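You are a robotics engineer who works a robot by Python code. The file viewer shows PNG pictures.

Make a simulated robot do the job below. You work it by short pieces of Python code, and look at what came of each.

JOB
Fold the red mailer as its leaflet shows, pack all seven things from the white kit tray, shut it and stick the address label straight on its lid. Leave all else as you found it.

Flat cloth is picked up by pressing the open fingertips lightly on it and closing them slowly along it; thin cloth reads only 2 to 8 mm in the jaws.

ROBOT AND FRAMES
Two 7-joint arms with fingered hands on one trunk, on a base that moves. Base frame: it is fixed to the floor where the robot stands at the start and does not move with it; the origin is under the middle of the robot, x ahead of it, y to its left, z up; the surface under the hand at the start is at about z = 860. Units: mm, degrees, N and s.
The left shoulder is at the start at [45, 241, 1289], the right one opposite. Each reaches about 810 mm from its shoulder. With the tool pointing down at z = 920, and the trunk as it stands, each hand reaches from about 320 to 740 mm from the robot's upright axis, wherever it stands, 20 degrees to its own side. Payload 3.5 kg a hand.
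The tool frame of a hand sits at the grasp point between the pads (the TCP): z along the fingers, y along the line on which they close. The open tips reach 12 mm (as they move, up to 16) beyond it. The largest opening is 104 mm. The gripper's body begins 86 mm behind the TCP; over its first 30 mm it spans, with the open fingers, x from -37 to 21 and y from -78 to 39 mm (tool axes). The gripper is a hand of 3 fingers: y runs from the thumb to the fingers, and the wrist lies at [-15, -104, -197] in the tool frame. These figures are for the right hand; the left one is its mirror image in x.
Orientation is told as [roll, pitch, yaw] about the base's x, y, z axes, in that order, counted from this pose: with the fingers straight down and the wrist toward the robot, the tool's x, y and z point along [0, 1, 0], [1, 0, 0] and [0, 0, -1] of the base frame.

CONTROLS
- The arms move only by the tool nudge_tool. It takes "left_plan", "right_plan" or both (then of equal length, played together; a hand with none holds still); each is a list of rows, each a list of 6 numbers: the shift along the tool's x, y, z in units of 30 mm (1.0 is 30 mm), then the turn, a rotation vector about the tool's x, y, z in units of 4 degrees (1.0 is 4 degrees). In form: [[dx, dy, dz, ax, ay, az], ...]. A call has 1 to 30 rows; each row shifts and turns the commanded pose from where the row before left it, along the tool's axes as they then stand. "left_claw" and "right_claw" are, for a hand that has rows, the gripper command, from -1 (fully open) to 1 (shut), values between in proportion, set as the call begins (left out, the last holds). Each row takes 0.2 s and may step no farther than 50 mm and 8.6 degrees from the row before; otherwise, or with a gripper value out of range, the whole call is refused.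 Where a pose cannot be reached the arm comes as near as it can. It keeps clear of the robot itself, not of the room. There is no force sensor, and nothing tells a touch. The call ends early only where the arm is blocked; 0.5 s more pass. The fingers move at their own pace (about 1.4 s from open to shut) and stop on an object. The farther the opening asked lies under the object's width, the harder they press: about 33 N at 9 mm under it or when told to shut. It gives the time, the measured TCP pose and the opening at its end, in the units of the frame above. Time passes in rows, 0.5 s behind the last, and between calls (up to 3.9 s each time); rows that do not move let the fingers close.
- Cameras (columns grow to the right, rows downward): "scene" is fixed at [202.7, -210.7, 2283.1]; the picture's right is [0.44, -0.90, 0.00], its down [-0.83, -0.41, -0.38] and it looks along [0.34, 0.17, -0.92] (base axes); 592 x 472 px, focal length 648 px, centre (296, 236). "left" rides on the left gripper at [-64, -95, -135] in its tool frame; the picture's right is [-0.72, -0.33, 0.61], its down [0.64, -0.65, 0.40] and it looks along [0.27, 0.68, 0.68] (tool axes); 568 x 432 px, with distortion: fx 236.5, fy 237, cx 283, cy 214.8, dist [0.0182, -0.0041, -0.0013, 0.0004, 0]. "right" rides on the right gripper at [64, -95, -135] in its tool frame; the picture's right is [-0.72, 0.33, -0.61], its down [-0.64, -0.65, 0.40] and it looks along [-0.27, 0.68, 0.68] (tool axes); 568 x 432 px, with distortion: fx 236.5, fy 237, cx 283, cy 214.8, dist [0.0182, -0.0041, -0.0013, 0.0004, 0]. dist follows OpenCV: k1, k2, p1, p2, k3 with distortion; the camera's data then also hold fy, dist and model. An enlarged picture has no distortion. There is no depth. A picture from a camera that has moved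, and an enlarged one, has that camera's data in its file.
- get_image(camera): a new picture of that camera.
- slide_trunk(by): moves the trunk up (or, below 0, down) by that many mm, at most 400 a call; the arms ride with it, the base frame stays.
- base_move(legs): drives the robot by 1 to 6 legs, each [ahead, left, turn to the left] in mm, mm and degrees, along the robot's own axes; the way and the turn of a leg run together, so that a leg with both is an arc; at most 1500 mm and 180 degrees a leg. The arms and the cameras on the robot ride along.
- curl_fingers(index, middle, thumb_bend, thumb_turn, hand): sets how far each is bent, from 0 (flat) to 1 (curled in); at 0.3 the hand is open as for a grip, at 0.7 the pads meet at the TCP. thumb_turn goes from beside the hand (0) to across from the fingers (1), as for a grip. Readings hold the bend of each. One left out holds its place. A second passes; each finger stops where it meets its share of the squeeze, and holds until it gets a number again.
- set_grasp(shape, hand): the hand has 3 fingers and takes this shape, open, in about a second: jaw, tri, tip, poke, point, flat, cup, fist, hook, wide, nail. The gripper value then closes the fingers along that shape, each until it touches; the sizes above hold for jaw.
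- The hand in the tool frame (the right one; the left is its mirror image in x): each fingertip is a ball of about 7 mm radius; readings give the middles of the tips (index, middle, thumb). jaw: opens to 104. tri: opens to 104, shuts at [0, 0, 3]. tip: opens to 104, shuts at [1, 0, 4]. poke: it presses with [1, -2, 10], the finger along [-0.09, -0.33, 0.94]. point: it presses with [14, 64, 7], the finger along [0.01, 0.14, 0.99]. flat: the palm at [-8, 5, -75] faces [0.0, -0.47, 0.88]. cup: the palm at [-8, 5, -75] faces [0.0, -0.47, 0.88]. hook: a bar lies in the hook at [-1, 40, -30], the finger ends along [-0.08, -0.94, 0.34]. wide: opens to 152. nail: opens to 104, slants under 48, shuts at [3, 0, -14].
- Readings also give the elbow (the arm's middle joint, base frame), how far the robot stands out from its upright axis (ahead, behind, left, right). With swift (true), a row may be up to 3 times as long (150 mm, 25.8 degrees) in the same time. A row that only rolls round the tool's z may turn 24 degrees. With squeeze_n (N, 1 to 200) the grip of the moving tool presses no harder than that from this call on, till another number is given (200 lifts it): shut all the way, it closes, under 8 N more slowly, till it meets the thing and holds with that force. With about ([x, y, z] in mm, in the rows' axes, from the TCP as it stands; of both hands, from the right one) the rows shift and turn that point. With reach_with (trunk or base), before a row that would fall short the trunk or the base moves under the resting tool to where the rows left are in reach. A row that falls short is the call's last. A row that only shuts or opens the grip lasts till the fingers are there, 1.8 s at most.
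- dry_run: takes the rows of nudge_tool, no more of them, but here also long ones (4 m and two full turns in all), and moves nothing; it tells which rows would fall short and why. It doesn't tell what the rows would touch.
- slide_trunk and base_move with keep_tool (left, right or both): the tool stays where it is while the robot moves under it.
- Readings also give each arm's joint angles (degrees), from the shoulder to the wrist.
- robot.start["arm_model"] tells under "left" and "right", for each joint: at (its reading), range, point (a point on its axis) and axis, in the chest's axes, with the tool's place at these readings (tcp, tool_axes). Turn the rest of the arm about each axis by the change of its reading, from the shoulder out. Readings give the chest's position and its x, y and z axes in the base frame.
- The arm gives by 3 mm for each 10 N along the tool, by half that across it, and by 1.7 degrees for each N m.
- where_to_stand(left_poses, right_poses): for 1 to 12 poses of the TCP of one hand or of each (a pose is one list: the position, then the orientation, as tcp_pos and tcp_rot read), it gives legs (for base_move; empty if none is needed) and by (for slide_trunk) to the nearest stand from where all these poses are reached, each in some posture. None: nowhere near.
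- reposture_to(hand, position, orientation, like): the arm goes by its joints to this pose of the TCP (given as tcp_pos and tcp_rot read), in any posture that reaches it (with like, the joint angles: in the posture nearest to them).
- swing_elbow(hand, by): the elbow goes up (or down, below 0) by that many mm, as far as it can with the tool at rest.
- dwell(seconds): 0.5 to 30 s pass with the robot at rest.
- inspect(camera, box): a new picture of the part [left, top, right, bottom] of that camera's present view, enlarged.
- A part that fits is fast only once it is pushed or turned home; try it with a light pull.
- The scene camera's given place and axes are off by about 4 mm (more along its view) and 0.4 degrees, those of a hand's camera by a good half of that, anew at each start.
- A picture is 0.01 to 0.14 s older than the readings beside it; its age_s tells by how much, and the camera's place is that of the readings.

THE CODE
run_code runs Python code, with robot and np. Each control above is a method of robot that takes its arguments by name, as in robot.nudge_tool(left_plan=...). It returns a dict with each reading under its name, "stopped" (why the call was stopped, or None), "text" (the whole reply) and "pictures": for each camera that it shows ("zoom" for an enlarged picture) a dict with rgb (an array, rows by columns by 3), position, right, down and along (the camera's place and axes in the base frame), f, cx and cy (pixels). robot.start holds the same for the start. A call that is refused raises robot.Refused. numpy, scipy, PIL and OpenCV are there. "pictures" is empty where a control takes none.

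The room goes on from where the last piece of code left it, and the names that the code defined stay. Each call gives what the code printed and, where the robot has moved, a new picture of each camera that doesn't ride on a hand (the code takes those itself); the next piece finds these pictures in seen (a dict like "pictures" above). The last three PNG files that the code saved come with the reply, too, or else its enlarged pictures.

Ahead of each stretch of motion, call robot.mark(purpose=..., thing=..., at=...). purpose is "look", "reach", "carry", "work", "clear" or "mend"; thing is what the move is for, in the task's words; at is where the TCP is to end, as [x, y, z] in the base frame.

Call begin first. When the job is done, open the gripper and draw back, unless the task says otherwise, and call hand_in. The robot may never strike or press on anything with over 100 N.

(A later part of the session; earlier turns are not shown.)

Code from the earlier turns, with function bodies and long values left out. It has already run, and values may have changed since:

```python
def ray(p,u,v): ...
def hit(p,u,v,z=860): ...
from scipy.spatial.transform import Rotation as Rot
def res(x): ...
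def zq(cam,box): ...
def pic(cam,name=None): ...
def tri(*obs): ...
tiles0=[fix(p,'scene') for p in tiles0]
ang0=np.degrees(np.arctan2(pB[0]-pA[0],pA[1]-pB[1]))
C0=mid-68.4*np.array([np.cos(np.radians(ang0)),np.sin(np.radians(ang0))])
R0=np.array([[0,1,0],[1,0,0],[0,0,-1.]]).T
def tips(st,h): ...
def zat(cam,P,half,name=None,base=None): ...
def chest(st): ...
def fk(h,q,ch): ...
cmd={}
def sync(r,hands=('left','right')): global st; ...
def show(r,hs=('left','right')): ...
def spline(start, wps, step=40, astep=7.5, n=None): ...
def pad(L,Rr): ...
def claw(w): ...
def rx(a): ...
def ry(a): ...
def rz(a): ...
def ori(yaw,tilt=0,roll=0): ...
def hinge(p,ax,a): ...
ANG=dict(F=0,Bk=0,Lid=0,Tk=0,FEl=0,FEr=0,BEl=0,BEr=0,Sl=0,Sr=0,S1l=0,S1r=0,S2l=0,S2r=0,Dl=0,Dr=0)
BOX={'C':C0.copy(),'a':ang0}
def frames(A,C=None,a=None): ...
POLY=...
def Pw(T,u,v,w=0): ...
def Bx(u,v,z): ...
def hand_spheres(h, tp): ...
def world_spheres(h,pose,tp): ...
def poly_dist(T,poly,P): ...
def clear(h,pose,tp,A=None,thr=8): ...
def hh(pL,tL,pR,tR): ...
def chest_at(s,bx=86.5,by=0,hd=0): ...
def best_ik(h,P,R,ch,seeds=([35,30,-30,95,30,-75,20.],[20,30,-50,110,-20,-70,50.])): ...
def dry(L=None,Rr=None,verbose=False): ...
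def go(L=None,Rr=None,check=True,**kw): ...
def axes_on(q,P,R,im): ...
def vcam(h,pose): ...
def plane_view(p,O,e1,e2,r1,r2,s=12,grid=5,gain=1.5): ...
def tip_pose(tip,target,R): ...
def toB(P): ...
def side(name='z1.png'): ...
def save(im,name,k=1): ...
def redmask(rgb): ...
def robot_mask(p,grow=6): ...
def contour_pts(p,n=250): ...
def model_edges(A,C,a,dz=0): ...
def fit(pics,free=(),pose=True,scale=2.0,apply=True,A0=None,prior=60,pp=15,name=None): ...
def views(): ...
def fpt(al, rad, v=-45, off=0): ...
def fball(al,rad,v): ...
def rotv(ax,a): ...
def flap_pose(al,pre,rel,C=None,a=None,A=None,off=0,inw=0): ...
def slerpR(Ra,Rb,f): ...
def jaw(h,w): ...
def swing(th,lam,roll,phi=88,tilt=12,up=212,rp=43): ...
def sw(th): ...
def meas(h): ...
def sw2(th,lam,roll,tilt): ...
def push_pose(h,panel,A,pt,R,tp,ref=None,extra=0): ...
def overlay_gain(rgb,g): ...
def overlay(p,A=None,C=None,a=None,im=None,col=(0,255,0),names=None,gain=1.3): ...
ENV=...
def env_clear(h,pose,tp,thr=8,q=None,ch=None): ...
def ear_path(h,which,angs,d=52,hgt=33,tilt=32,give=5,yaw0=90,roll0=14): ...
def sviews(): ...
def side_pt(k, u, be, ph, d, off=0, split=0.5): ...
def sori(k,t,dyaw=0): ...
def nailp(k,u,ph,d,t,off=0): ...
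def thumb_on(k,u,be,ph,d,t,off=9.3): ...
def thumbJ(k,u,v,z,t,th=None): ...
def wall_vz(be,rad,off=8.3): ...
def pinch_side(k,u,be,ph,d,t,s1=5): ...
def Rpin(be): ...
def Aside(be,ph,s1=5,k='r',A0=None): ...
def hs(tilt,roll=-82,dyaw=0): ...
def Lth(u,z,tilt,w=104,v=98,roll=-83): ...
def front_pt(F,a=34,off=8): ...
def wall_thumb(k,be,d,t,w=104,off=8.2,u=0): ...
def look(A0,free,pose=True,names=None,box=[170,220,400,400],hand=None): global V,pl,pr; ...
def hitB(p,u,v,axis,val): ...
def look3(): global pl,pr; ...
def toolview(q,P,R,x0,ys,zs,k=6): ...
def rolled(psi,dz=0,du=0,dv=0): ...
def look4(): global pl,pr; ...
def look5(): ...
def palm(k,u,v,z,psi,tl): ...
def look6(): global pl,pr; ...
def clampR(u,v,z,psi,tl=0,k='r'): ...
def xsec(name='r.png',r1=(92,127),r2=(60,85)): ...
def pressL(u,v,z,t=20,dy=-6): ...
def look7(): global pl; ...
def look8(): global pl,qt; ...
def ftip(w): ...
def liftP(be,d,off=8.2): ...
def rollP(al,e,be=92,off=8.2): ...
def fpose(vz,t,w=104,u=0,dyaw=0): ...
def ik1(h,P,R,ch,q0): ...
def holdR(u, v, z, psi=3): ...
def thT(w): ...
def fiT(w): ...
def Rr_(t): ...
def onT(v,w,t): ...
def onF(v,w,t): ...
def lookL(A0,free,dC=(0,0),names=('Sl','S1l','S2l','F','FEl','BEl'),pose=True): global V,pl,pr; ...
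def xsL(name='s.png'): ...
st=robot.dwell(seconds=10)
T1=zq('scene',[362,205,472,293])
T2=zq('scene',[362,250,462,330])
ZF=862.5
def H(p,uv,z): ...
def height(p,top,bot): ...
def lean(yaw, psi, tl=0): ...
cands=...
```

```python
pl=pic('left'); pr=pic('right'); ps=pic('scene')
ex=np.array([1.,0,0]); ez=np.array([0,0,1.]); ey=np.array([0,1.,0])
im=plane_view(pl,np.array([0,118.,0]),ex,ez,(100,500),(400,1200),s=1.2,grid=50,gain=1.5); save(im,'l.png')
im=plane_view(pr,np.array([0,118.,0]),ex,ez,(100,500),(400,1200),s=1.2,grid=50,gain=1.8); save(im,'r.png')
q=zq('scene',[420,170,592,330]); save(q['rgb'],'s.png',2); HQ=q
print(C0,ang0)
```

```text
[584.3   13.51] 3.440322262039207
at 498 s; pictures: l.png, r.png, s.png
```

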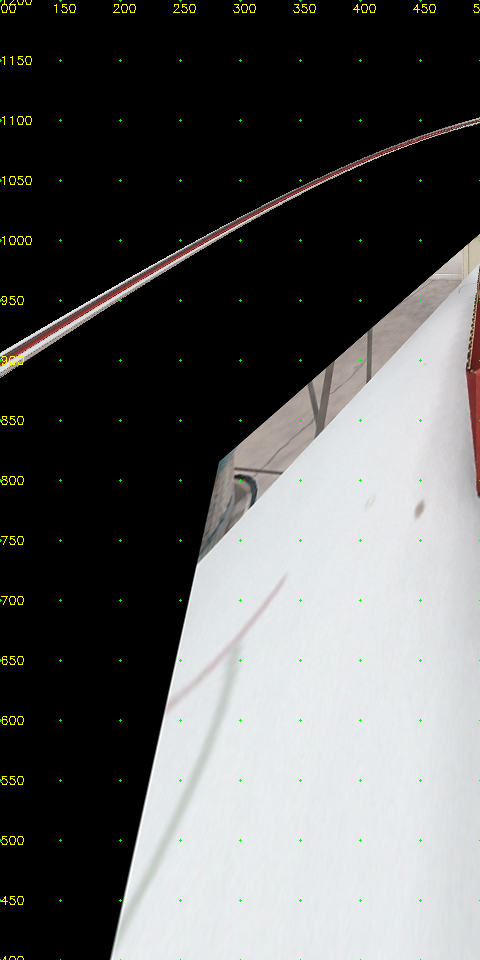

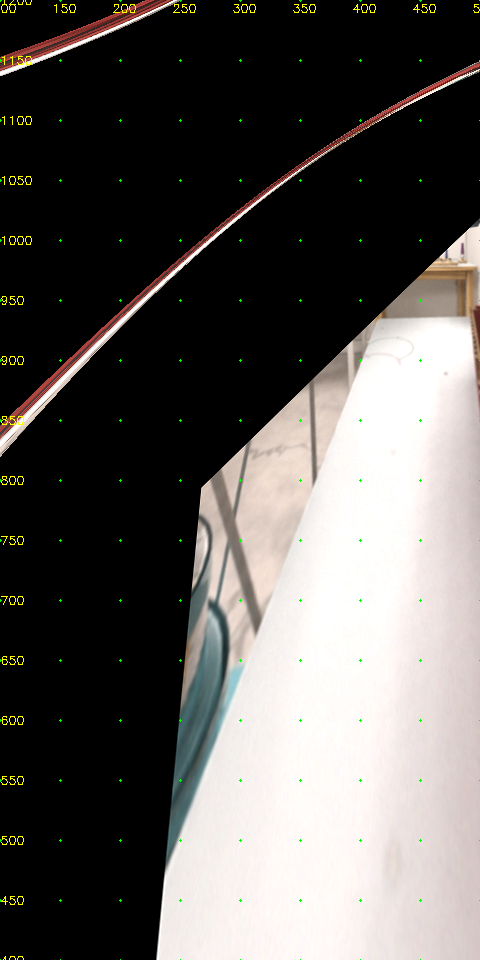

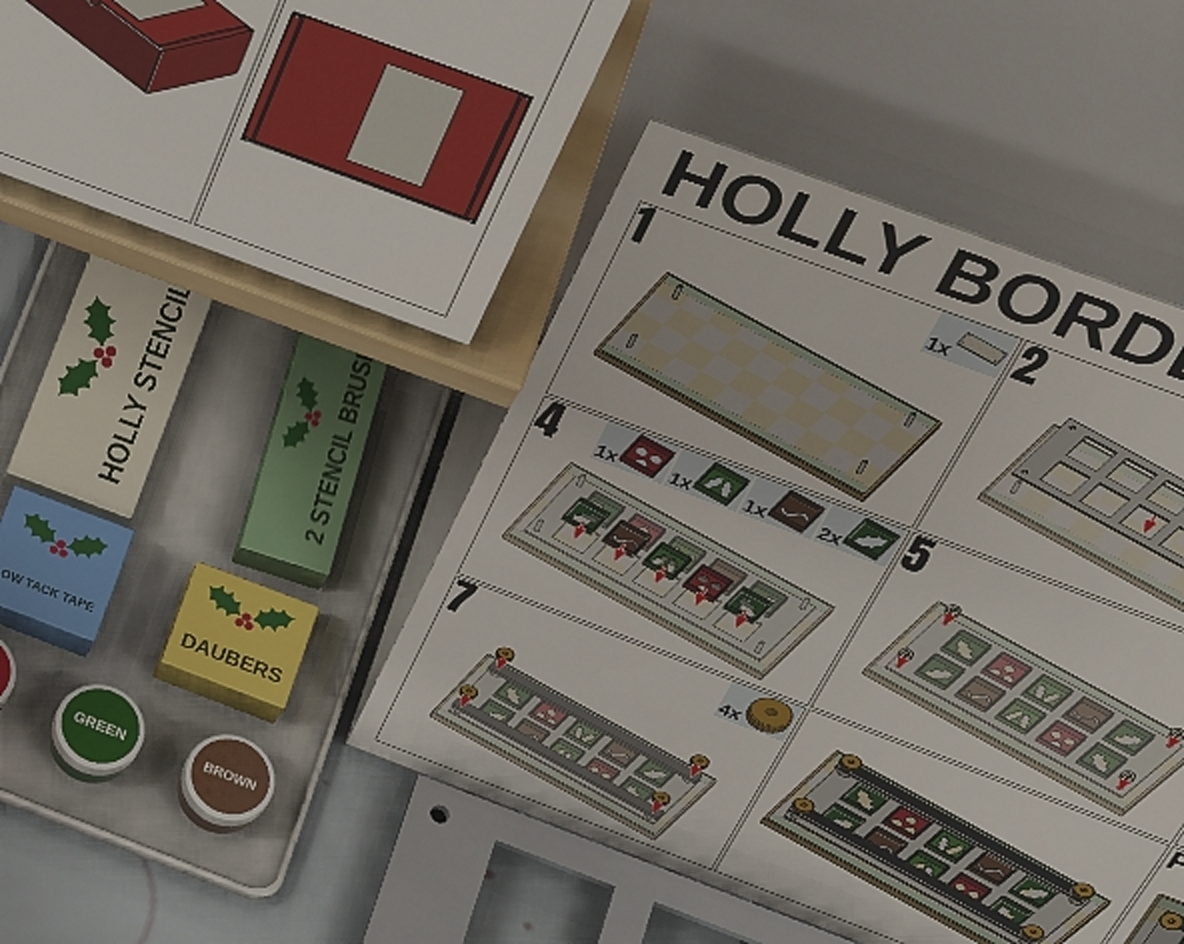

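```python
BL=H(HQ,(346,745),861); BR=H(HQ,(1184,1030),861)
d=ray(HQ,650/2,121/2); n=rz(3.44)[:,1]; t=((BL-HQ['position'])@n)/(d@n); TL=HQ['position']+t*d
print(BL.round(1),TL.round(1),np.degrees(np.arctan2(TL[2]-BL[2],np.linalg.norm((TL-BL)[:2]))))
print(H(HQ,(418,770),861).round(1),H(HQ,(722,878),861).round(1))
for i,p in enumerate(tiles0 if isinstance(tiles0,list) else []): pass
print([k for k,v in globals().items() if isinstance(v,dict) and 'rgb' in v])
```

```text
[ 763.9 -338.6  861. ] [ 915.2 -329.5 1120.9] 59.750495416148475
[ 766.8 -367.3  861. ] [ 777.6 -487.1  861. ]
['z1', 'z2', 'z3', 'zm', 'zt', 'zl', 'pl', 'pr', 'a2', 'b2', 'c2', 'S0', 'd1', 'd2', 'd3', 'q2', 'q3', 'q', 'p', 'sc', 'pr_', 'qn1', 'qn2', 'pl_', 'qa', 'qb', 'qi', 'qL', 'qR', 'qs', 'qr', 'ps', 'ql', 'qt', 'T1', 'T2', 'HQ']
at 498 s; pictures: none, as the robot has not moved
```

```python
def R2rpy(R): return Rot.from_matrix(R@R0.T).as_euler('xyz',degrees=True)
print(R2rpy(meas('left')[1]),st['left_tcp_rot'])
del ENV['holly']; ENV['tray']=(84,346,-348,-186,0,2.5)
nH=np.cross(rz(3.44)[:,1],(TL-BL)/np.linalg.norm(TL-BL)); nH*= -np.sign(nH[0]); eH=(TL-BL)/np.linalg.norm(TL-BL)
def holly(h,pose,tp,q=None,chh=None):
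    P,rr,n=world_spheres(h,pose,tp)
    if q is not None:
        pts=fk(h,q,chh)[2]; ex_=np.array([pts[5]+(pts[3]-pts[5])*t for t in np.linspace(0,1,7)]); P=np.r_[P,ex_]; rr=np.r_[rr,[50]*7]; n=n+['arm']*7
    D=P-BL; a=np.clip(D@eH,0,301); b=np.clip(-(D@rz(3.44)[:,1]),0,500); Q=BL+a[:,None]*eH-b[:,None]*rz(3.44)[:,1]
    d=np.linalg.norm(P-Q,axis=1)-rr; return round(d.min()),n[int(d.argmin())]
cands={'sten':(np.array([838,-200.5,873.]),lean(93.5,8)),'brush':(np.array([842,-285,877.]),lean(97,22)),'placeS':(Bx(-22,46,15),lean(BOX['a']+90,8)),'placeB':(Bx(-25,46,30),lean(BOX['a']+90,22))}
print(robot.where_to_stand(right_poses=[[float(x) for x in np.r_[P,R2rpy(R)]] for P,R in cands.values()])['text'])
chh=chest_at(-30,252,30)
for n,(P,R) in cands.items():
    q,e=best_ik('right',P,R,chh,seeds=([47,45,-70,100,65,-50,-25.],[60,30,-60,50,60,-70,-25.])); print('  ',n,q.round(),round(e,1),fk('right',q,chh)[2][3].round(),env_clear('right',(P,R),jaw('right',60),q=q,ch=chh,thr=25),holly('right',(P,R),jaw('right',60),q,chh))
def shake(k,dyaw=0,pitch=0):   # hand from the side, fingers ahead of the thumb
    s=1 if k=='l' else -1; z=np.array([0,-s,0.]); y=np.array([1.,0,0]); R=np.c_[np.cross(y,z),y,z]
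    return rz(BOX['a']+s*dyaw)@ry(pitch)@R
sync(st,('left',))
P0,R0l=cmd['left']; park=(np.array([545,385,1040.]),shake('l',5))
Lp=spline(cmd['left'],[(P0+[0,0,62],R0l),(np.array([562,230,1000.]),slerpR(R0l,park[1],0.25)),park],step=40,astep=8)
for p in Lp: print(p[0].round(),clear('left',p,jaw('left',60),thr=5),env_clear('left',p,jaw('left',60)))
print(dry(Lp,None))
```

```text
[ -0.2   0.  -97.7] [-0.2, 0.0, -97.7]
legs: [[75.0, -225.0, 0.0], [0.0, 0.0, 30.0]]
by: 0.0
   sten [ 62.  23. -43.  40.  85. -78. -97.] 0.0 [ 556. -312. 1118.] tray-finger:13.2 tray-tipI:-1.3 tray-tipM:1.1 tray-thumb:12.8 tray-tipT:0.5 (4, 'arm')
   brush [  56.   35.  -40.   46.   93.  -73. -114.] 0.0 [ 521. -368. 1112.] tray-finger:13.6 tray-tipI:1.5 tray-tipM:7.9 tray-thumb:17.9 tray-tipT:4.9 (-12, 'thumb')
   placeS [ 41.  20. -76. 119.  31. -68.   2.] 0.0 [ 483. -289. 1024.]  (278, 'arm')
   placeB [ 34.  18. -78. 126.  11. -75.  -0.] 0.0 [ 456. -277. 1003.]  (294, 'arm')
[575. 154. 926.]  
[574. 156. 953.]  
[571. 173. 972.]  
[567. 197. 987.]  
[563. 222. 997.]  
[ 561.  239. 1004.]  
[ 559.  256. 1009.]  
[ 557.  271. 1015.]  
[ 555.  287. 1020.]  
[ 553.  301. 1024.]  
[ 551.  316. 1028.]  
[ 549.  329. 1032.]  
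[ 548.  342. 1035.]  
[ 547.  354. 1037.]  
[ 546.  365. 1039.]  
[ 545.  376. 1040.]  
[ 545.  385. 1040.]  
True
at 498 s; pictures: scene
```

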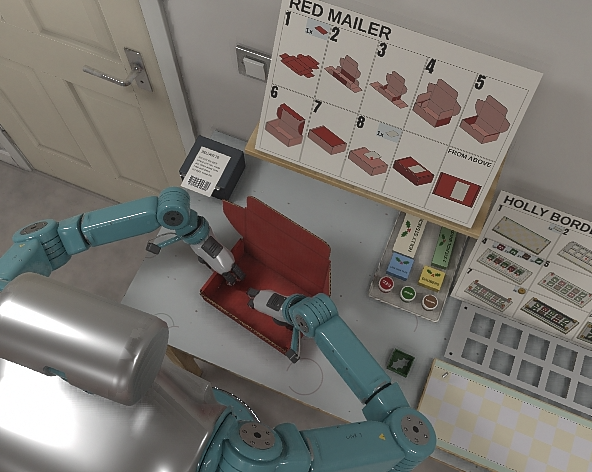

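```python
cands={'sten':(np.array([827,-201.2,873.]),lean(93.5,13,1.5)),'brush':(np.array([829,-287,876.5]),lean(97,34)),'placeS':(Bx(-30,46,15),lean(BOX['a']+90,13)),'placeB':(Bx(-36,46,45),lean(BOX['a']+90,34)),
'tape':(np.array([772,-208,876.]),lean(93.5,12)),'daub':(np.array([777,-284,876.]),lean(93.7,16)),'potB':(np.array([723.6,-301.3,879.]),ori(5,0)),'placeP':(Bx(-28,-4,20),ori(BOX['a'],0))}
for n,(P,R) in cands.items():
    print(n,robot.where_to_stand(right_poses=[[float(x) for x in np.r_[P,R2rpy(R)]]])['text'].replace('\n',' '))
for bx,by in ((245,30),(225,30),(205,30)):
  chh=chest_at(-30,bx,by); print(bx,by)
  for n,(P,R) in cands.items():
    q,e=best_ik('right',P,R,chh,seeds=([47,45,-70,100,65,-50,-25.],[60,30,-60,50,60,-70,-25.],[10,25,-40,120,-10,-80,30.])); print('  ',n,q.round(),round(e,1),fk('right',q,chh)[2][3].round(),holly('right',(P,R),jaw('right',55),q,chh))
```

```text
sten legs: [[150.0, -225.0, 0.0]] by: 0.0
brush legs: [[75.0, -150.0, 0.0]] by: -100.0
placeS legs: [] by: 0.0
placeB legs: [] by: 0.0
tape legs: [] by: -300.0
daub legs: [[75.0, -150.0, 0.0]] by: -100.0
potB legs: [] by: -100.0
placeP legs: [] by: 0.0
245 30
   sten [ 56.  28. -42.  50.  87. -74. -96.] 0.0 [ 528. -335. 1102.] (21, 'arm')
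   brush [  45.   43.  -38.   62.   99.  -61. -119.] 0.0 [ 468. -401. 1093.] (-13, 'thumb')
   placeS [ 26.  15. -65. 121.  21. -75. -12.] 0.0 [ 416. -265.  983.] (326, 'arm')
   placeB [ 24.  15. -77. 129.  -7. -78. -10.] 0.0 [ 403. -262.  977.] (337, 'arm')
   tape [ 48.  39. -44.  73.  88. -71. -84.] 0.0 [ 482. -386. 1091.] (67, 'wrist')
   daub [ 46.  44. -38.  67.  92. -73. -98.] 0.0 [ 466. -407. 1098.] (2, 'thumb')
   potB [ 13.  43. -12. 108.  33. -67.  18.] 0.0 [ 357. -410. 1037.] (19, 'finger')
   placeP [   2.   -1.  -60.  122.  -38. -102.   53.] 0.0 [ 300. -178.  956.] (388, 'finger')
225 30
   sten [  62.   23.  -41.   37.   86.  -75. -102.] 0.0 [ 530. -309. 1117.] (21, 'arm')
   brush [  49.   38.  -37.   53.   97.  -64. -122.] 0.0 [ 469. -382. 1095.] (-13, 'thumb')
   placeS [ 40.  19. -75. 118.  27. -68.  -1.] 0.0 [ 452. -283. 1019.] (304, 'arm')
   placeB [ 26.  15. -75. 127.  -4. -77. -11.] 0.0 [ 394. -263.  982.] (346, 'arm')
   tape [ 51.  36. -44.  66.  88. -72. -87.] 0.0 [ 479. -370. 1094.] (67, 'wrist')
   daub [  50.   40.  -38.   60.   91.  -75. -101.] 0.0 [ 466. -391. 1100.] (2, 'thumb')
   potB [ 17.  41. -14. 104.  33. -67.  16.] 0.0 [ 355. -401. 1034.] (19, 'finger')
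   placeP [   7.   -1.  -59.  120.  -34. -103.   54.] 0.0 [ 303. -180.  957.] (388, 'finger')
205 30
   sten [  72.   14.  -47.   12.   92.  -74. -115.] 2.6 [ 541. -264. 1157.] (24, 'arm')
   brush [  54.   33.  -35.   42.   95.  -66. -127.] 0.1 [ 474. -360. 1103.] (-13, 'thumb')
   placeS [ 42.  19. -75. 115.  30. -66.  -2.] 0.0 [ 442. -283. 1027.] (316, 'arm')
   placeB [ 28.  15. -73. 125.  -0. -75. -11.] 0.0 [ 385. -263.  987.] (357, 'arm')
   tape [ 55.  32. -44.  58.  87. -74. -91.] 0.0 [ 476. -352. 1099.] (67, 'wrist')
   daub [  54.   36.  -39.   50.   90.  -76. -105.] 0.0 [ 467. -373. 1108.] (2, 'thumb')
   potB [ 21.  38. -15.  99.  33. -67.  14.] 0.0 [ 352. -392. 1033.] (19, 'finger')
   placeP [  11.   -0.  -58.  117.  -30. -103.   56.] 0.0 [ 306. -184.  959.] (388, 'finger')
at 498 s; pictures: scene
```

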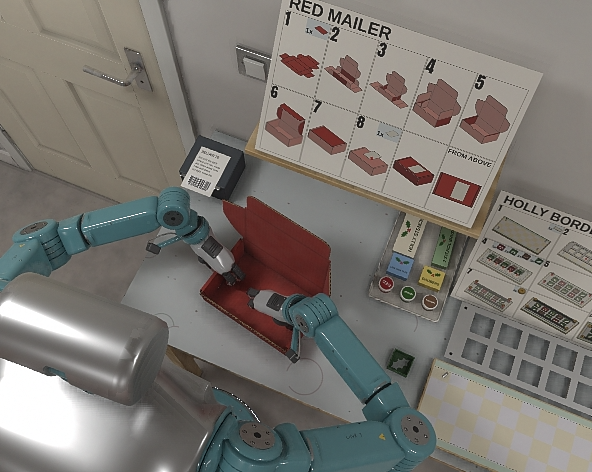

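```python
park=(np.array([560,380,1040.]),shake('l',5))
Lp=spline(cmd['left'],[(P0+[0,0,62],R0l),(np.array([566,230,1000.]),slerpR(R0l,park[1],0.25)),park],step=40,astep=8)
Pr,R0r=cmd['right']; Rs=lean(93.5,13,1.5)
Rr=spline(cmd['right'],[(Pr+[0,3,50],R0r),(Pr+[-10,-12,100],slerpR(R0r,Rs,0.3)),(np.array([512,-125,970.]),Rs)],n=len(Lp)-5)
for p in Rr: print(p[0].round(),clear('right',p,jaw('right',84),thr=0))
for s in (0.25,0.5,0.75,1): print(clear('right',(Rr[-1][0]+s*np.array([55,-88,0]),Rs),jaw('right',70),thr=20),clear('left',(park[0]+s*np.array([55,-88,0]),park[1]),jaw('left',60),thr=20))
robot.mark(purpose='clear',thing='red mailer',at=[512,-125,970])
go(Lp,Rr,lc=claw(60))
robot.mark(purpose='reach',thing='holly stencil box in the kit tray',at=[567,-213,970])
r=robot.base_move(legs=[[55,-88,0]]); sync(r); show(r); print(r['robot x, y, heading'],r['chest position']); ch=chest(st)
pr=pic('right'); save(pr['rgb'],'r.png',2)
```

```text
[541.   5. 884.] 
[541.   6. 902.] 
[541.   6. 920.] 
[538.   2. 942.] 
[533.  -4. 960.] 
[530. -12. 966.] 
[527. -23. 967.] 
[523. -37. 968.] 
[520. -55. 969.] 
[517. -76. 970.] 
[515. -99. 970.] 
[ 512. -125.  970.] 
 
 
 
 
t 502.2 stopped: None
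left [562.6, 379.6, 1039.2] [-89.7, -0.2, -3.3] err [ 2.6 -0.4 -0.8] [ 0.3 -0.2  0. ] w 59.2 jaw [0.47, 0.47, 0.48, 1.0] 
   tips [[-6.2, 37.2, 3.7], [11.3, 36.9, 4.4], [-0.3, -38.1, 3.0]] q [-14.4, 49.3, 7.4, 104.1, 142.5, -50.8, -6.1] elb [194.4, 588.8, 1067.3]
right [510.2, -123.1, 969.5] [-13.3, -1.4, 93.8] err [-1.8  1.9 -0.5] [-0.  -0.3 -0. ] w 84.0 jaw [0.38, 0.38, 0.38, 0.98] 
   tips [[5.4, 49.6, 4.1], [-11.0, 48.7, 3.8], [-0.3, -49.8, 3.4]] q [47.3, 83.1, -61.3, 130.8, 99.7, -45.9, -62.8] elb [284.8, -420.8, 1223.4]
t 503.7 stopped: None
left [618.4, 292.5, 1041.3] [-89.7, -0.1, -3.4] err [0. 0. 0.] [0. 0. 0.] w 59.2 jaw [0.47, 0.47, 0.48, 1.0] 
   tips [[-6.2, 37.2, 3.7], [11.3, 36.9, 4.4], [-0.3, -38.1, 3.0]] q [-14.5, 49.4, 7.6, 104.3, 142.5, -50.8, -6.0] elb [246.0, 501.3, 1067.4]
right [566.5, -210.4, 968.5] [-13.2, -1.5, 93.8] err [0. 0. 0.] [0. 0. 0.] w 84.0 jaw [0.38, 0.38, 0.38, 0.98] 
   tips [[5.4, 49.6, 4.1], [-11.0, 48.7, 3.8], [-0.3, -49.8, 3.4]] q [47.3, 82.9, -61.3, 130.7, 99.7, -45.9, -62.8] elb [342.0, -507.4, 1221.1]
[234.4, 32.1, 0.2] [269.0, 29.3, 1260.8]
at 504 s; pictures: scene, r.png
```

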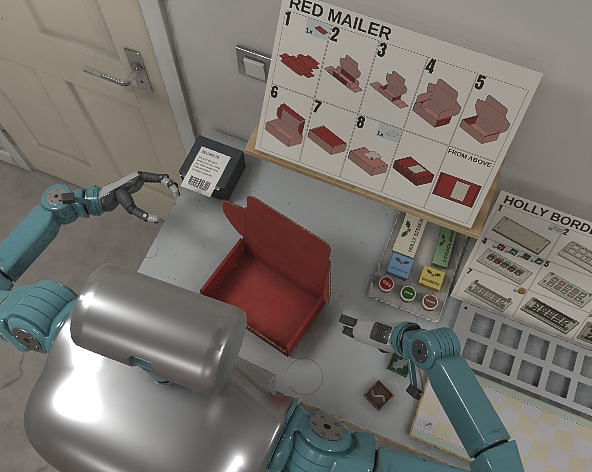

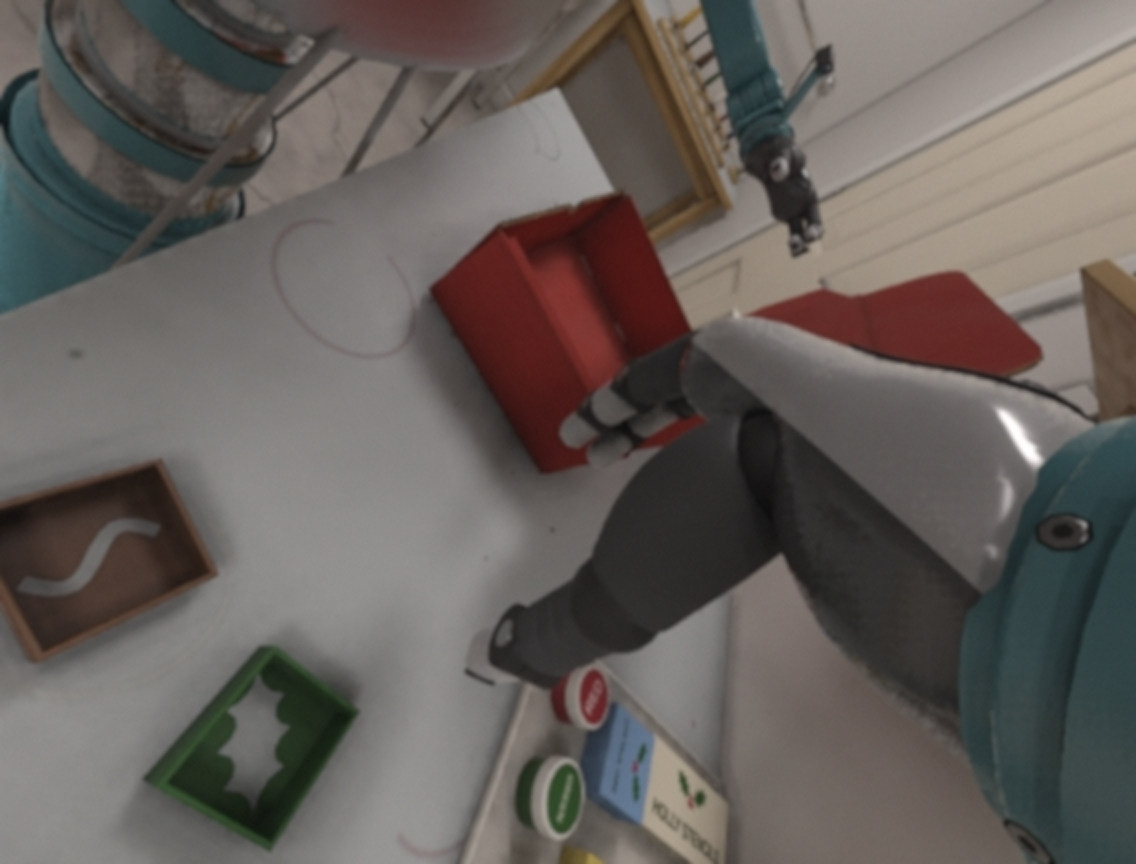

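```python
R1=zq('right',[235,325,377,432]); save(np.clip(R1['rgb']*1.4,0,255).astype(np.uint8),'r.png',2)
pl=pic('left'); save(pl['rgb'],'l.png',2)
V=[zq('scene',[150,170,310,330]),zq('scene',[240,190,390,370])]
fit(V,['F','Bk','Lid','Dr','Dl','Tk'])
```

```text
fit C [569.8  36.7] a -8.4 {'F': np.float64(94.3), 'Bk': np.float64(88.2), 'Lid': np.float64(-3.2), 'Dr': np.float64(55.9), 'Dl': np.float64(0.8), 'Tk': np.float64(0.3)} med 0.56 in 0.81
at 504 s; pictures: r.png, l.png
```

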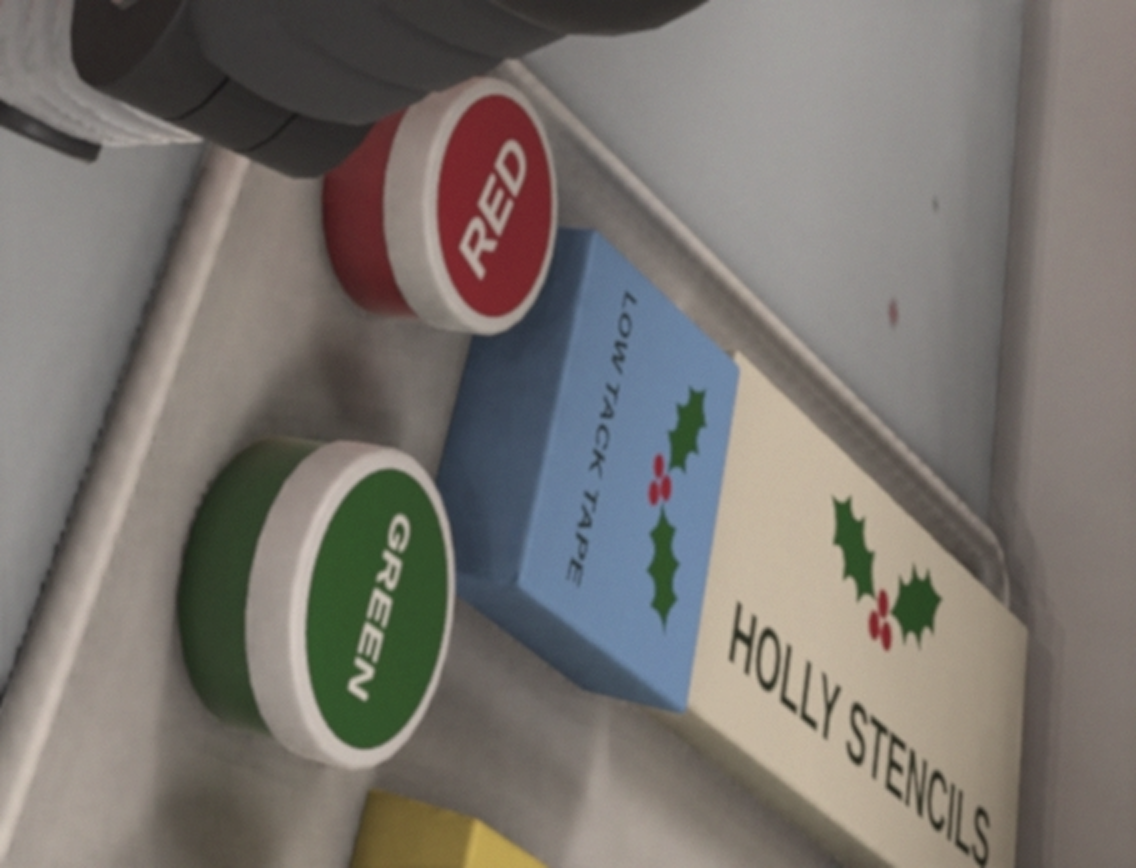

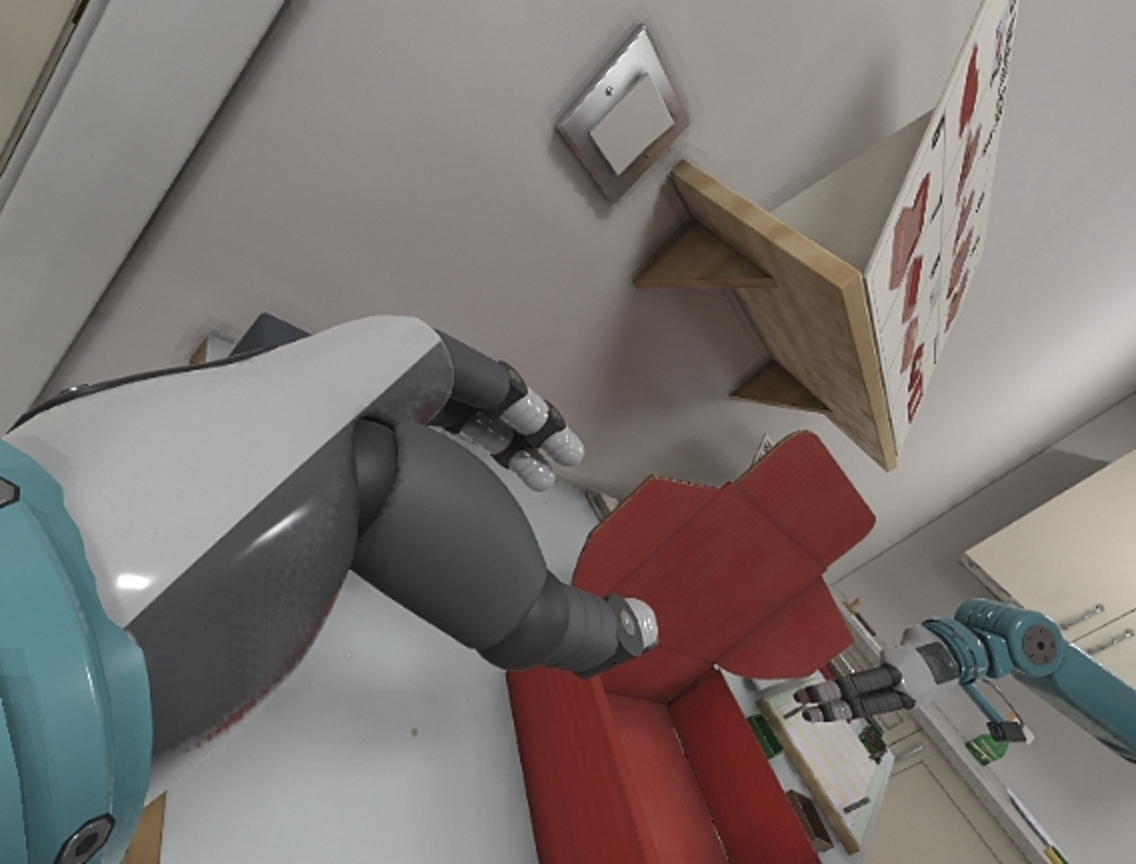

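```python
BOX['C']=np.array([565.,37.1]); BOX['a']=-8.33; ANG.update(F=83.9,Bk=84.8,Lid=0,Dr=56.5,Dl=0,Tk=0)
def T(*obs): 
    P,e=tri(*[(p,u/2-0.25,v/2-0.25) for p,(u,v) in obs]); return P.round(1),e
print('tape NL',T((R1,(596,229)),(T1,(268,709)))); print('tape FL',T((R1,(740,369)),(T1,(343,509)))); print('tape FR',T((R1,(685,710)),(T1,(560,590)))); print('tape NR',T((R1,(520,588)),(T1,(484,790))))
print('sten NL',T((R1,(735,351)),(T1,(329,484)))); print('sten berries',T((R1,(881,620)),(T1,(508,271)))); print('daub NL',T((R1,(476,816)),(T1,(611,829))),'bottom',T((R1,(370,790)),(T1,(597,855))))
print('red',T((R1,(493,205)),(T2,(290,393))),'green',T((R1,(377,608)),(T2,(547,507))))
def line3(p1,a1,b1,p2,pts):
    n=np.cross(ray(p1,a1[0]/2,a1[1]/2),ray(p1,b1[0]/2,b1[1]/2)); out=[]
    for u,v in pts:
        d=ray(p2,u/2,v/2); t=((p1['position']-p2['position'])@n)/(d@n); out.append((p2['position']+t*d).round(1).tolist())
    return out
print('rim left',line3(T1,(412,65),(76,925),R1,[(520,68),(720,275),(900,455)]))
print('rim front',line3(T2,(130,565),(830,830),R1,[(228,160),(120,450),(15,800)]))
for z in (872.6,874): print('sten FL',H(R1,(1026,627),z).round(1))
save(overlay(V[1],ANG),'s.png',2)
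```

```text
tape NL (array([ 746.5, -184.8,  885.6]), [0.5, 0.5])
tape FL (array([ 796.2, -181.6,  885.1]), [0.3, 0.3])
tape FR (array([ 799.5, -230.4,  884.9]), [0.7, 0.7])
tape NR (array([ 750.5, -233.6,  885.1]), [0.0, 0.0])
sten NL (array([ 802.5, -176.3,  879.6]), [0.5, 0.5])
sten berries (array([ 866. , -192. ,  880.1]), [0.7, 0.7])
daub NL (array([ 754. , -260.1,  885. ]), [1.0, 1.0]) bottom (array([ 754.7, -260.5,  865.8]), [0.8, 0.8])
red (array([ 718.9, -195.8,  886.4]), [0.2, 0.2]) green (array([ 719.4, -248.9,  886.6]), [0.2, 0.2])
rim left [[733.5, -164.8, 871.4], [808.5, -160.3, 869.3], [886.2, -155.5, 868.8]]
rim front [[682.4, -210.3, 867.0], [685.8, -247.7, 865.2], [687.1, -284.2, 869.6]]
sten FL [ 941.7 -162.8  872.6]
sten FL [ 938.7 -163.8  874. ]
at 504 s; pictures: s.png
```

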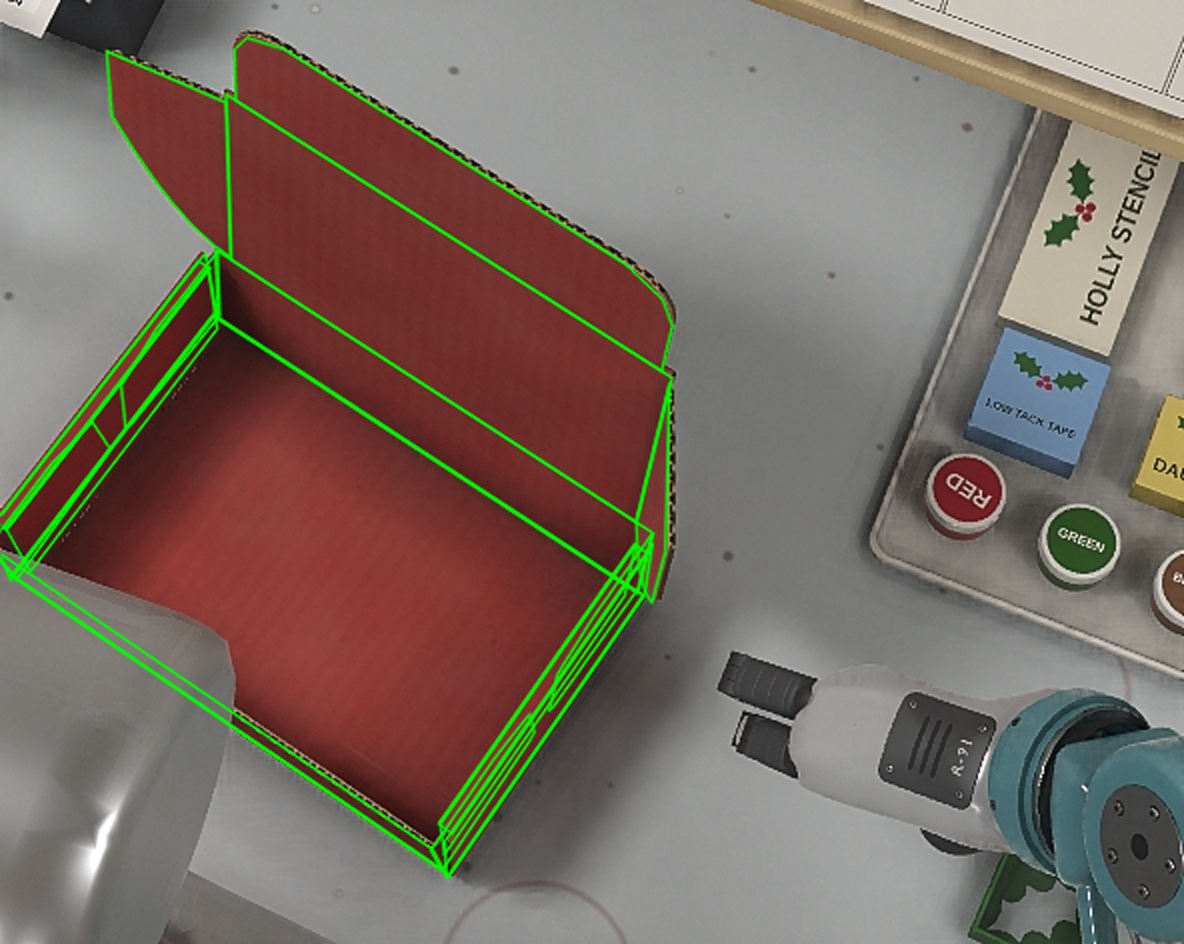

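```python
ZF=865.5
print('sten FL',H(R1,(1026,627),879.8).round(1))
bb=H(T1,(885,385),883.5); NLb=H(T1,(753,617),883.5); NRb=H(T1,(917,667),883.5); db=rz(6.8)[:,0]; print('brush half',(bb-NLb)@db,NLb.round(1),NRb.round(1))
def grasp_pose(xy,zlow,R,w):   # the middle between the pads over xy, the lowest tip's centre at zlow
    T_=np.array([[6,w/2+7,4],[-11,w/2+7,4],[0,-w/2-8,3]])@R.T; c=R@np.array([-1.5,0,3.5])
    return (np.array([xy[0]-c[0],xy[1]-c[1],zlow-T_[:,2].min()]),R)
G=grasp_pose((831,-200.5),874.3,Rs,52); print(G[0])
Rr=spline(cmd['right'],[(np.array([700,-204,945.]),Rs),(G[0]+[-25,-1,45],Rs),(G[0]+[-4,0,22],Rs)],step=42)
for p in Rr: print(p[0].round(),env_clear('right',p,jaw('right',66),thr=25),holly('right',p,jaw('right',66)))
print(dry(None,Rr+[G]))
robot.mark(purpose='reach',thing='holly stencil box',at=[float(x) for x in G[0].round()])
go(None,Rr,rc=claw(68))
pr=pic('right'); q=zat('right',np.array([840,-200,875.]),110,base=pr); save(np.clip(q['rgb']*1.3,0,255).astype(np.uint8),'r.png',2); R2=q; print(tips(st,'right').round(1))
```

```text
sten FL [ 926.  -168.   879.8]
brush half 61.82545554720972 [ 813.  -270.6  883.5] [ 817.8 -306.3  883.5]
[ 828.76 -200.73  878.7 ]
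[ 605. -208.  962.]  (198, 'tipT')
[ 643. -206.  955.]  (166, 'tipT')
[ 682. -205.  948.]  (137, 'tipT')
[ 720. -203.  942.]  (111, 'thumb')
[ 761. -203.  935.]  (87, 'thumb')
[ 797. -202.  926.]  (71, 'wrist')
[ 825. -201.  901.]  (40, 'wrist')
True
t 505.5 stopped: None
right [824.7, -201.2, 903.3] [-13.1, -1.7, 93.9] err [-0.1 -0.5  2.6] [ 0.2 -0.1  0.1] w 69.2 jaw [0.44, 0.44, 0.43, 0.99] 
   tips [[6.0, 41.6, 3.9], [-10.5, 41.0, 4.1], [-0.6, -41.6, 3.4]] q [65.3, 32.6, -59.9, 50.7, 101.8, -69.0, -94.6] elb [526.1, -354.7, 1138.8]
[[ 816.9 -159.9  899.4]
 [ 833.  -159.5  902.9]
 [ 828.9 -242.5  898.9]]
at 506 s; pictures: scene, r.png
```

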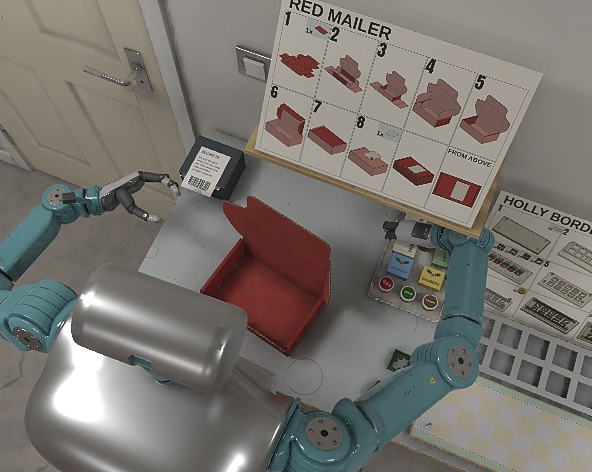

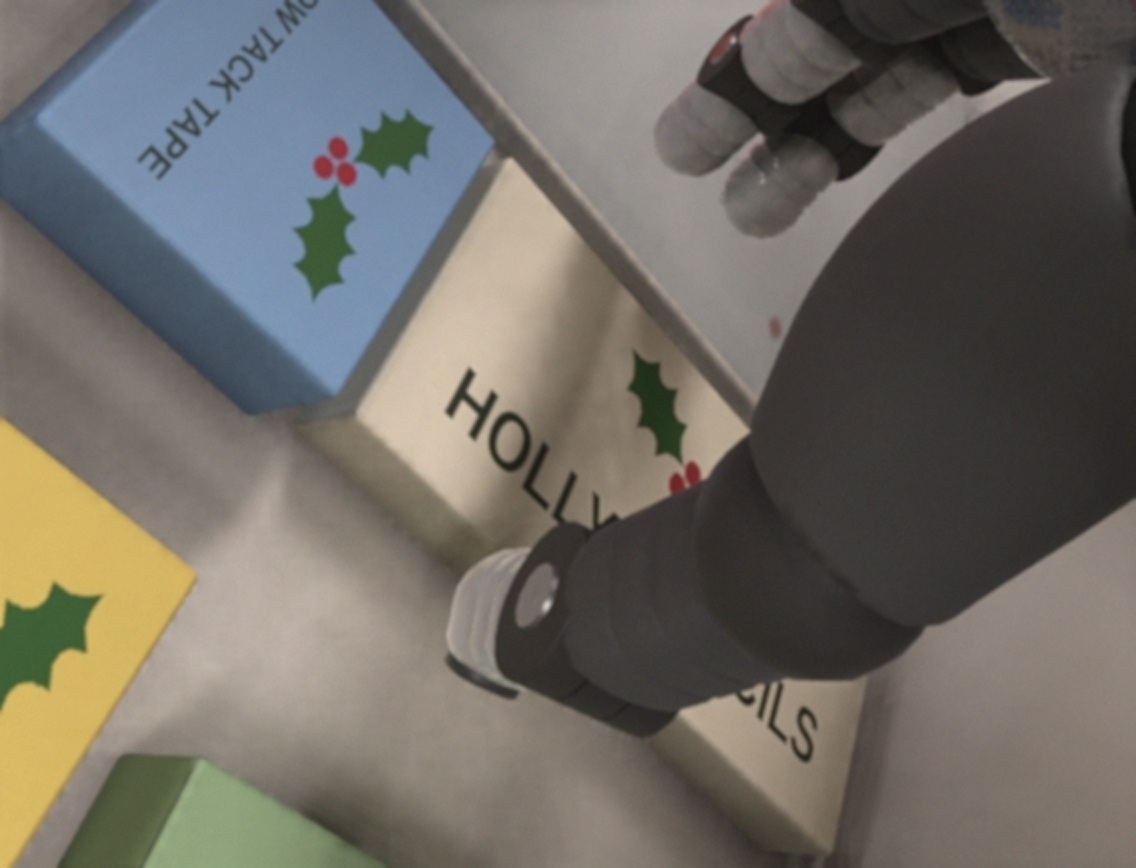

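```python
print('sten NL',T((R2,(510,157)),(T1,(329,484))),'NR',T((R2,(357,413)),(T1,(555,567))),'bottomNR',H(R2,(297,428),ZF).round(1),'FR',H(R2,(832,853),879.8).round(1))
print('tape FL',T((R2,(494,138)),(T1,(343,509))),'FR',T((R2,(336,394)),(T1,(560,590))),'bottom',H(R2,(250,413),ZF).round(1))
print('daub FL',T((R2,(196,577)),(T1,(675,646))),'brush NL',T((R2,(202,760)),(T1,(753,617))),T((R2,(127,755)),(T1,(738,644))))
print('rim left',line3(T1,(412,65),(76,925),R2,[(410,12),(560,190),(740,392)]))
```

```text
sten NL (array([ 801.2, -176.8,  880.4]), [1.1, 1.1]) NR (array([ 804.1, -227.9,  881.7]), [1.4, 1.4]) bottomNR [ 804.2 -226.8  865.5] FR [ 927.4 -219.   879.8]
tape FL (array([ 794.7, -181.9,  885.7]), [1.3, 1.3]) FR (array([ 797.8, -230.9,  886.4]), [1.3, 1.3]) bottom [ 797.3 -230.1  865.5]
daub FL (array([ 796.9, -257.8,  886.3]), [1.2, 1.2]) brush NL (array([ 811.7, -270.1,  883. ]), [1.4, 1.4]) (array([ 810.9, -270.3,  868.6]), [1.2, 1.2])
rim left [[775.4, -162.2, 867.5], [818.4, -159.6, 866.9], [877.5, -156.0, 868.4]]
at 506 s; pictures: none, as the robot has not moved
```

```python
G=(G[0]+[0,-3.6,-1.2],Rs)
Rr=[(G[0]+[-2,0,11],Rs),(G[0]+[0,0,3],Rs),G]
go(None,Rr,quiet=True); print(tips(st,'right').round(1))
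go(None,[G],rc=1,squeeze_n=18); print(tips(st,'right').round(1))
pr=pic('right'); q=zat('right',np.array([840,-200,875.]),110,base=pr); save(np.clip(q['rgb']*1.3,0,255).astype(np.uint8),'r.png',2); R3=q
```

```text
[[ 820.8 -162.8  877.5]
 [ 836.9 -162.4  881.1]
 [ 832.8 -245.4  877.2]]
t 508.0 stopped: None
right [828.4, -206.3, 879.9] [-13.3, -1.4, 93.8] err [-0.4 -2.   2.4] [-0.  -0.3 -0. ] w 45.8 jaw [0.54, 0.53, 0.52, 1.0] 
   tips [[6.0, 28.4, 3.9], [-10.4, 29.5, 4.1], [0.3, -32.5, 2.9]] q [64.5, 29.4, -59.3, 43.5, 101.8, -68.5, -99.9] elb [532.5, -335.2, 1132.5]
[[ 821.6 -178.2  875.4]
 [ 837.5 -176.1  879. ]
 [ 830.9 -238.6  876.2]]
at 508 s; pictures: scene, r.png
```

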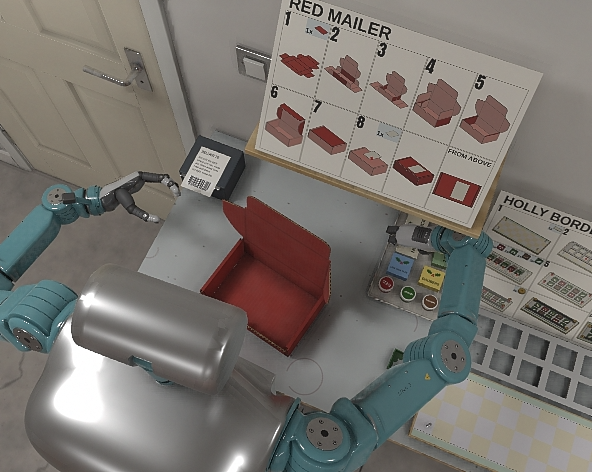

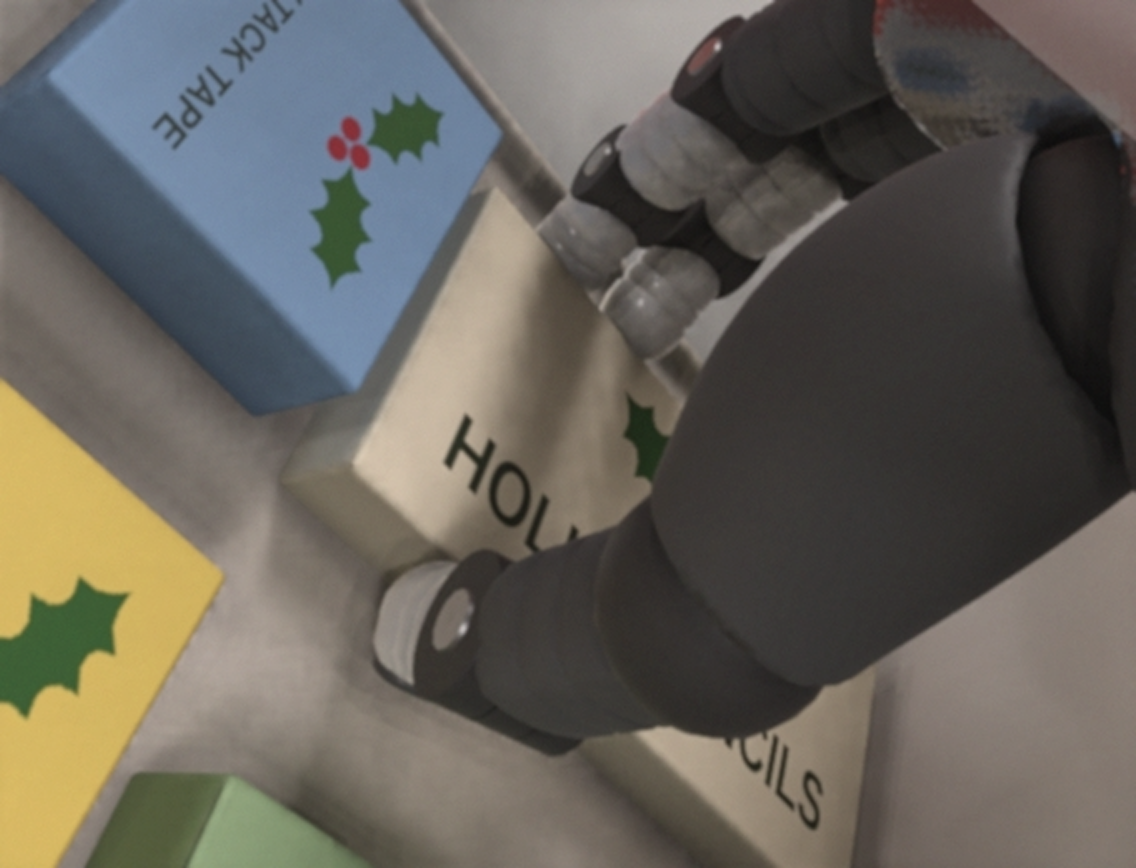

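```python
NL=H(R3,(494,187),880); NR=H(R3,(355,465),880); FRp=H(R3,(853,860),880); print(NL.round(1),NR.round(1),FRp.round(1))
yawS=np.degrees(np.arctan2(*(FRp-NR)[1::-1])); print(yawS,np.degrees(np.arctan2(*(NL-NR)[1::-1]))-90)
def held(center,yaw,dims):
    P,R=meas('right'); return dict(p=R.T@(np.array(center)-P),R=R.T@rz(yaw),d=np.array(dims,float))
def item_pts(it,pose):
    g=[np.linspace(-1,1,n) for n in (9,5,2)]; Q=np.array(np.meshgrid(*g)).reshape(3,-1).T*it['d']/2
    return pose[0]+(it['p']+Q@it['R'].T)@pose[1].T
def item_clear(it,pose,thr=10):
    P=item_pts(it,pose); T_=frames(ANG); out={}
    for k,poly in POLY.items():
        d=(poly_dist(T_[k],poly,P)-1.1).min()
        if d<thr: out[k]=round(float(d),1)
    return out
def place_pose(it,u,v,zbot,dyaw=0):
    R=rz(BOX['a']+dyaw)@it['R'].T; return (Bx(u,v,zbot+it['d'][2]/2)-R@it['p'],R)
yawS=4.0
cS=(NL+NR)/2+rz(yawS)@np.array([62,0,-7.2]); IT=held(cS,yawS,(124,52,14.4)); print(cS,IT['p'])
PL=place_pose(IT,7,44,2.2); print(toB(PL[0]).round(1))
P0,R0r=cmd['right']; up=np.array([0,0,1.]); eu,ev=rz(BOX['a'])[:,0],rz(BOX['a'])[:,1]
wp=[(P0+[-1,0,28],R0r),(np.array([760,-200,940.]),R0r),(np.array([600,-190,958.]),slerpR(R0r,PL[1],0.3)),(Bx(-66,-130,104),slerpR(R0r,PL[1],0.7)),(Bx(-48,-10,104),PL[1]),(PL[0]+up*80-eu*4,PL[1]),(PL[0]+up*55-eu*1,PL[1])]
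Rr=spline(cmd['right'],wp,step=40)
tp=st['right_fingertips']
for p in Rr+[PL]: print(p[0].round(),item_clear(IT,p,15),clear('right',p,tp,thr=8),env_clear('right',p,tp,thr=15))
print(dry(None,Rr+[PL]))
```

```text
[ 802.6 -185.6  880. ] [ 807.4 -234.5  880. ] [ 929.6 -213.8  880. ]
9.588145090965368 5.536277019824368
[ 866.84 -205.69  872.8 ] [-35.74  -2.12  15.69]
[-31.4  46.1  16.5]
[ 825. -204.  913.] {}  
[ 788. -202.  933.] {}  
[ 747. -199.  943.] {}  
[ 707. -197.  949.] {}  
[ 666. -195.  953.] {}  
[ 626. -193.  956.] {}  
[ 591. -188.  959.] {}  
[ 553. -171.  961.] {}  
[ 516. -143.  962.] {}  
[ 489. -109.  964.] {'Dr': 5.6}  
[481. -76. 964.] {'Dr': 13.0}  
[489. -40. 964.] {}  
[503.  -0. 964.] {}  
[518.  38. 964.] {}  
[533.  82. 960.] {}  
[540.  87. 932.] {'Bk': 10.3, 'Lid': 11.6}  
[541.  87. 876.] {'base': 0.3, 'Bk': 4.3} base-tipI:3.4 base-tipM:7.0 base-tipT:4.2 FEl-finger:3.1 Sl-finger:6.1 S1l-finger:6.3 S2l-finger:-0.6 table-tipI:5.0 table-tipT:5.8 
DRY: right hand would fall short: row 9, 10, 11, 12, 13, 14, 15 (row 9: joint 4 at its end (1 is at the shoulder); short by 16.0 mm and 0.0 degrees; another posture of the arm reaches the last pose; with reach_with the robot looks for a place from which the rows are in reach)
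right fingertips at the last pose, as now bent (base frame): [[539.0, 115.0, 873.0], [556.0, 114.0, 877.0], [536.0, 54.0, 874.0]]
False
at 508 s; pictures: scene
```

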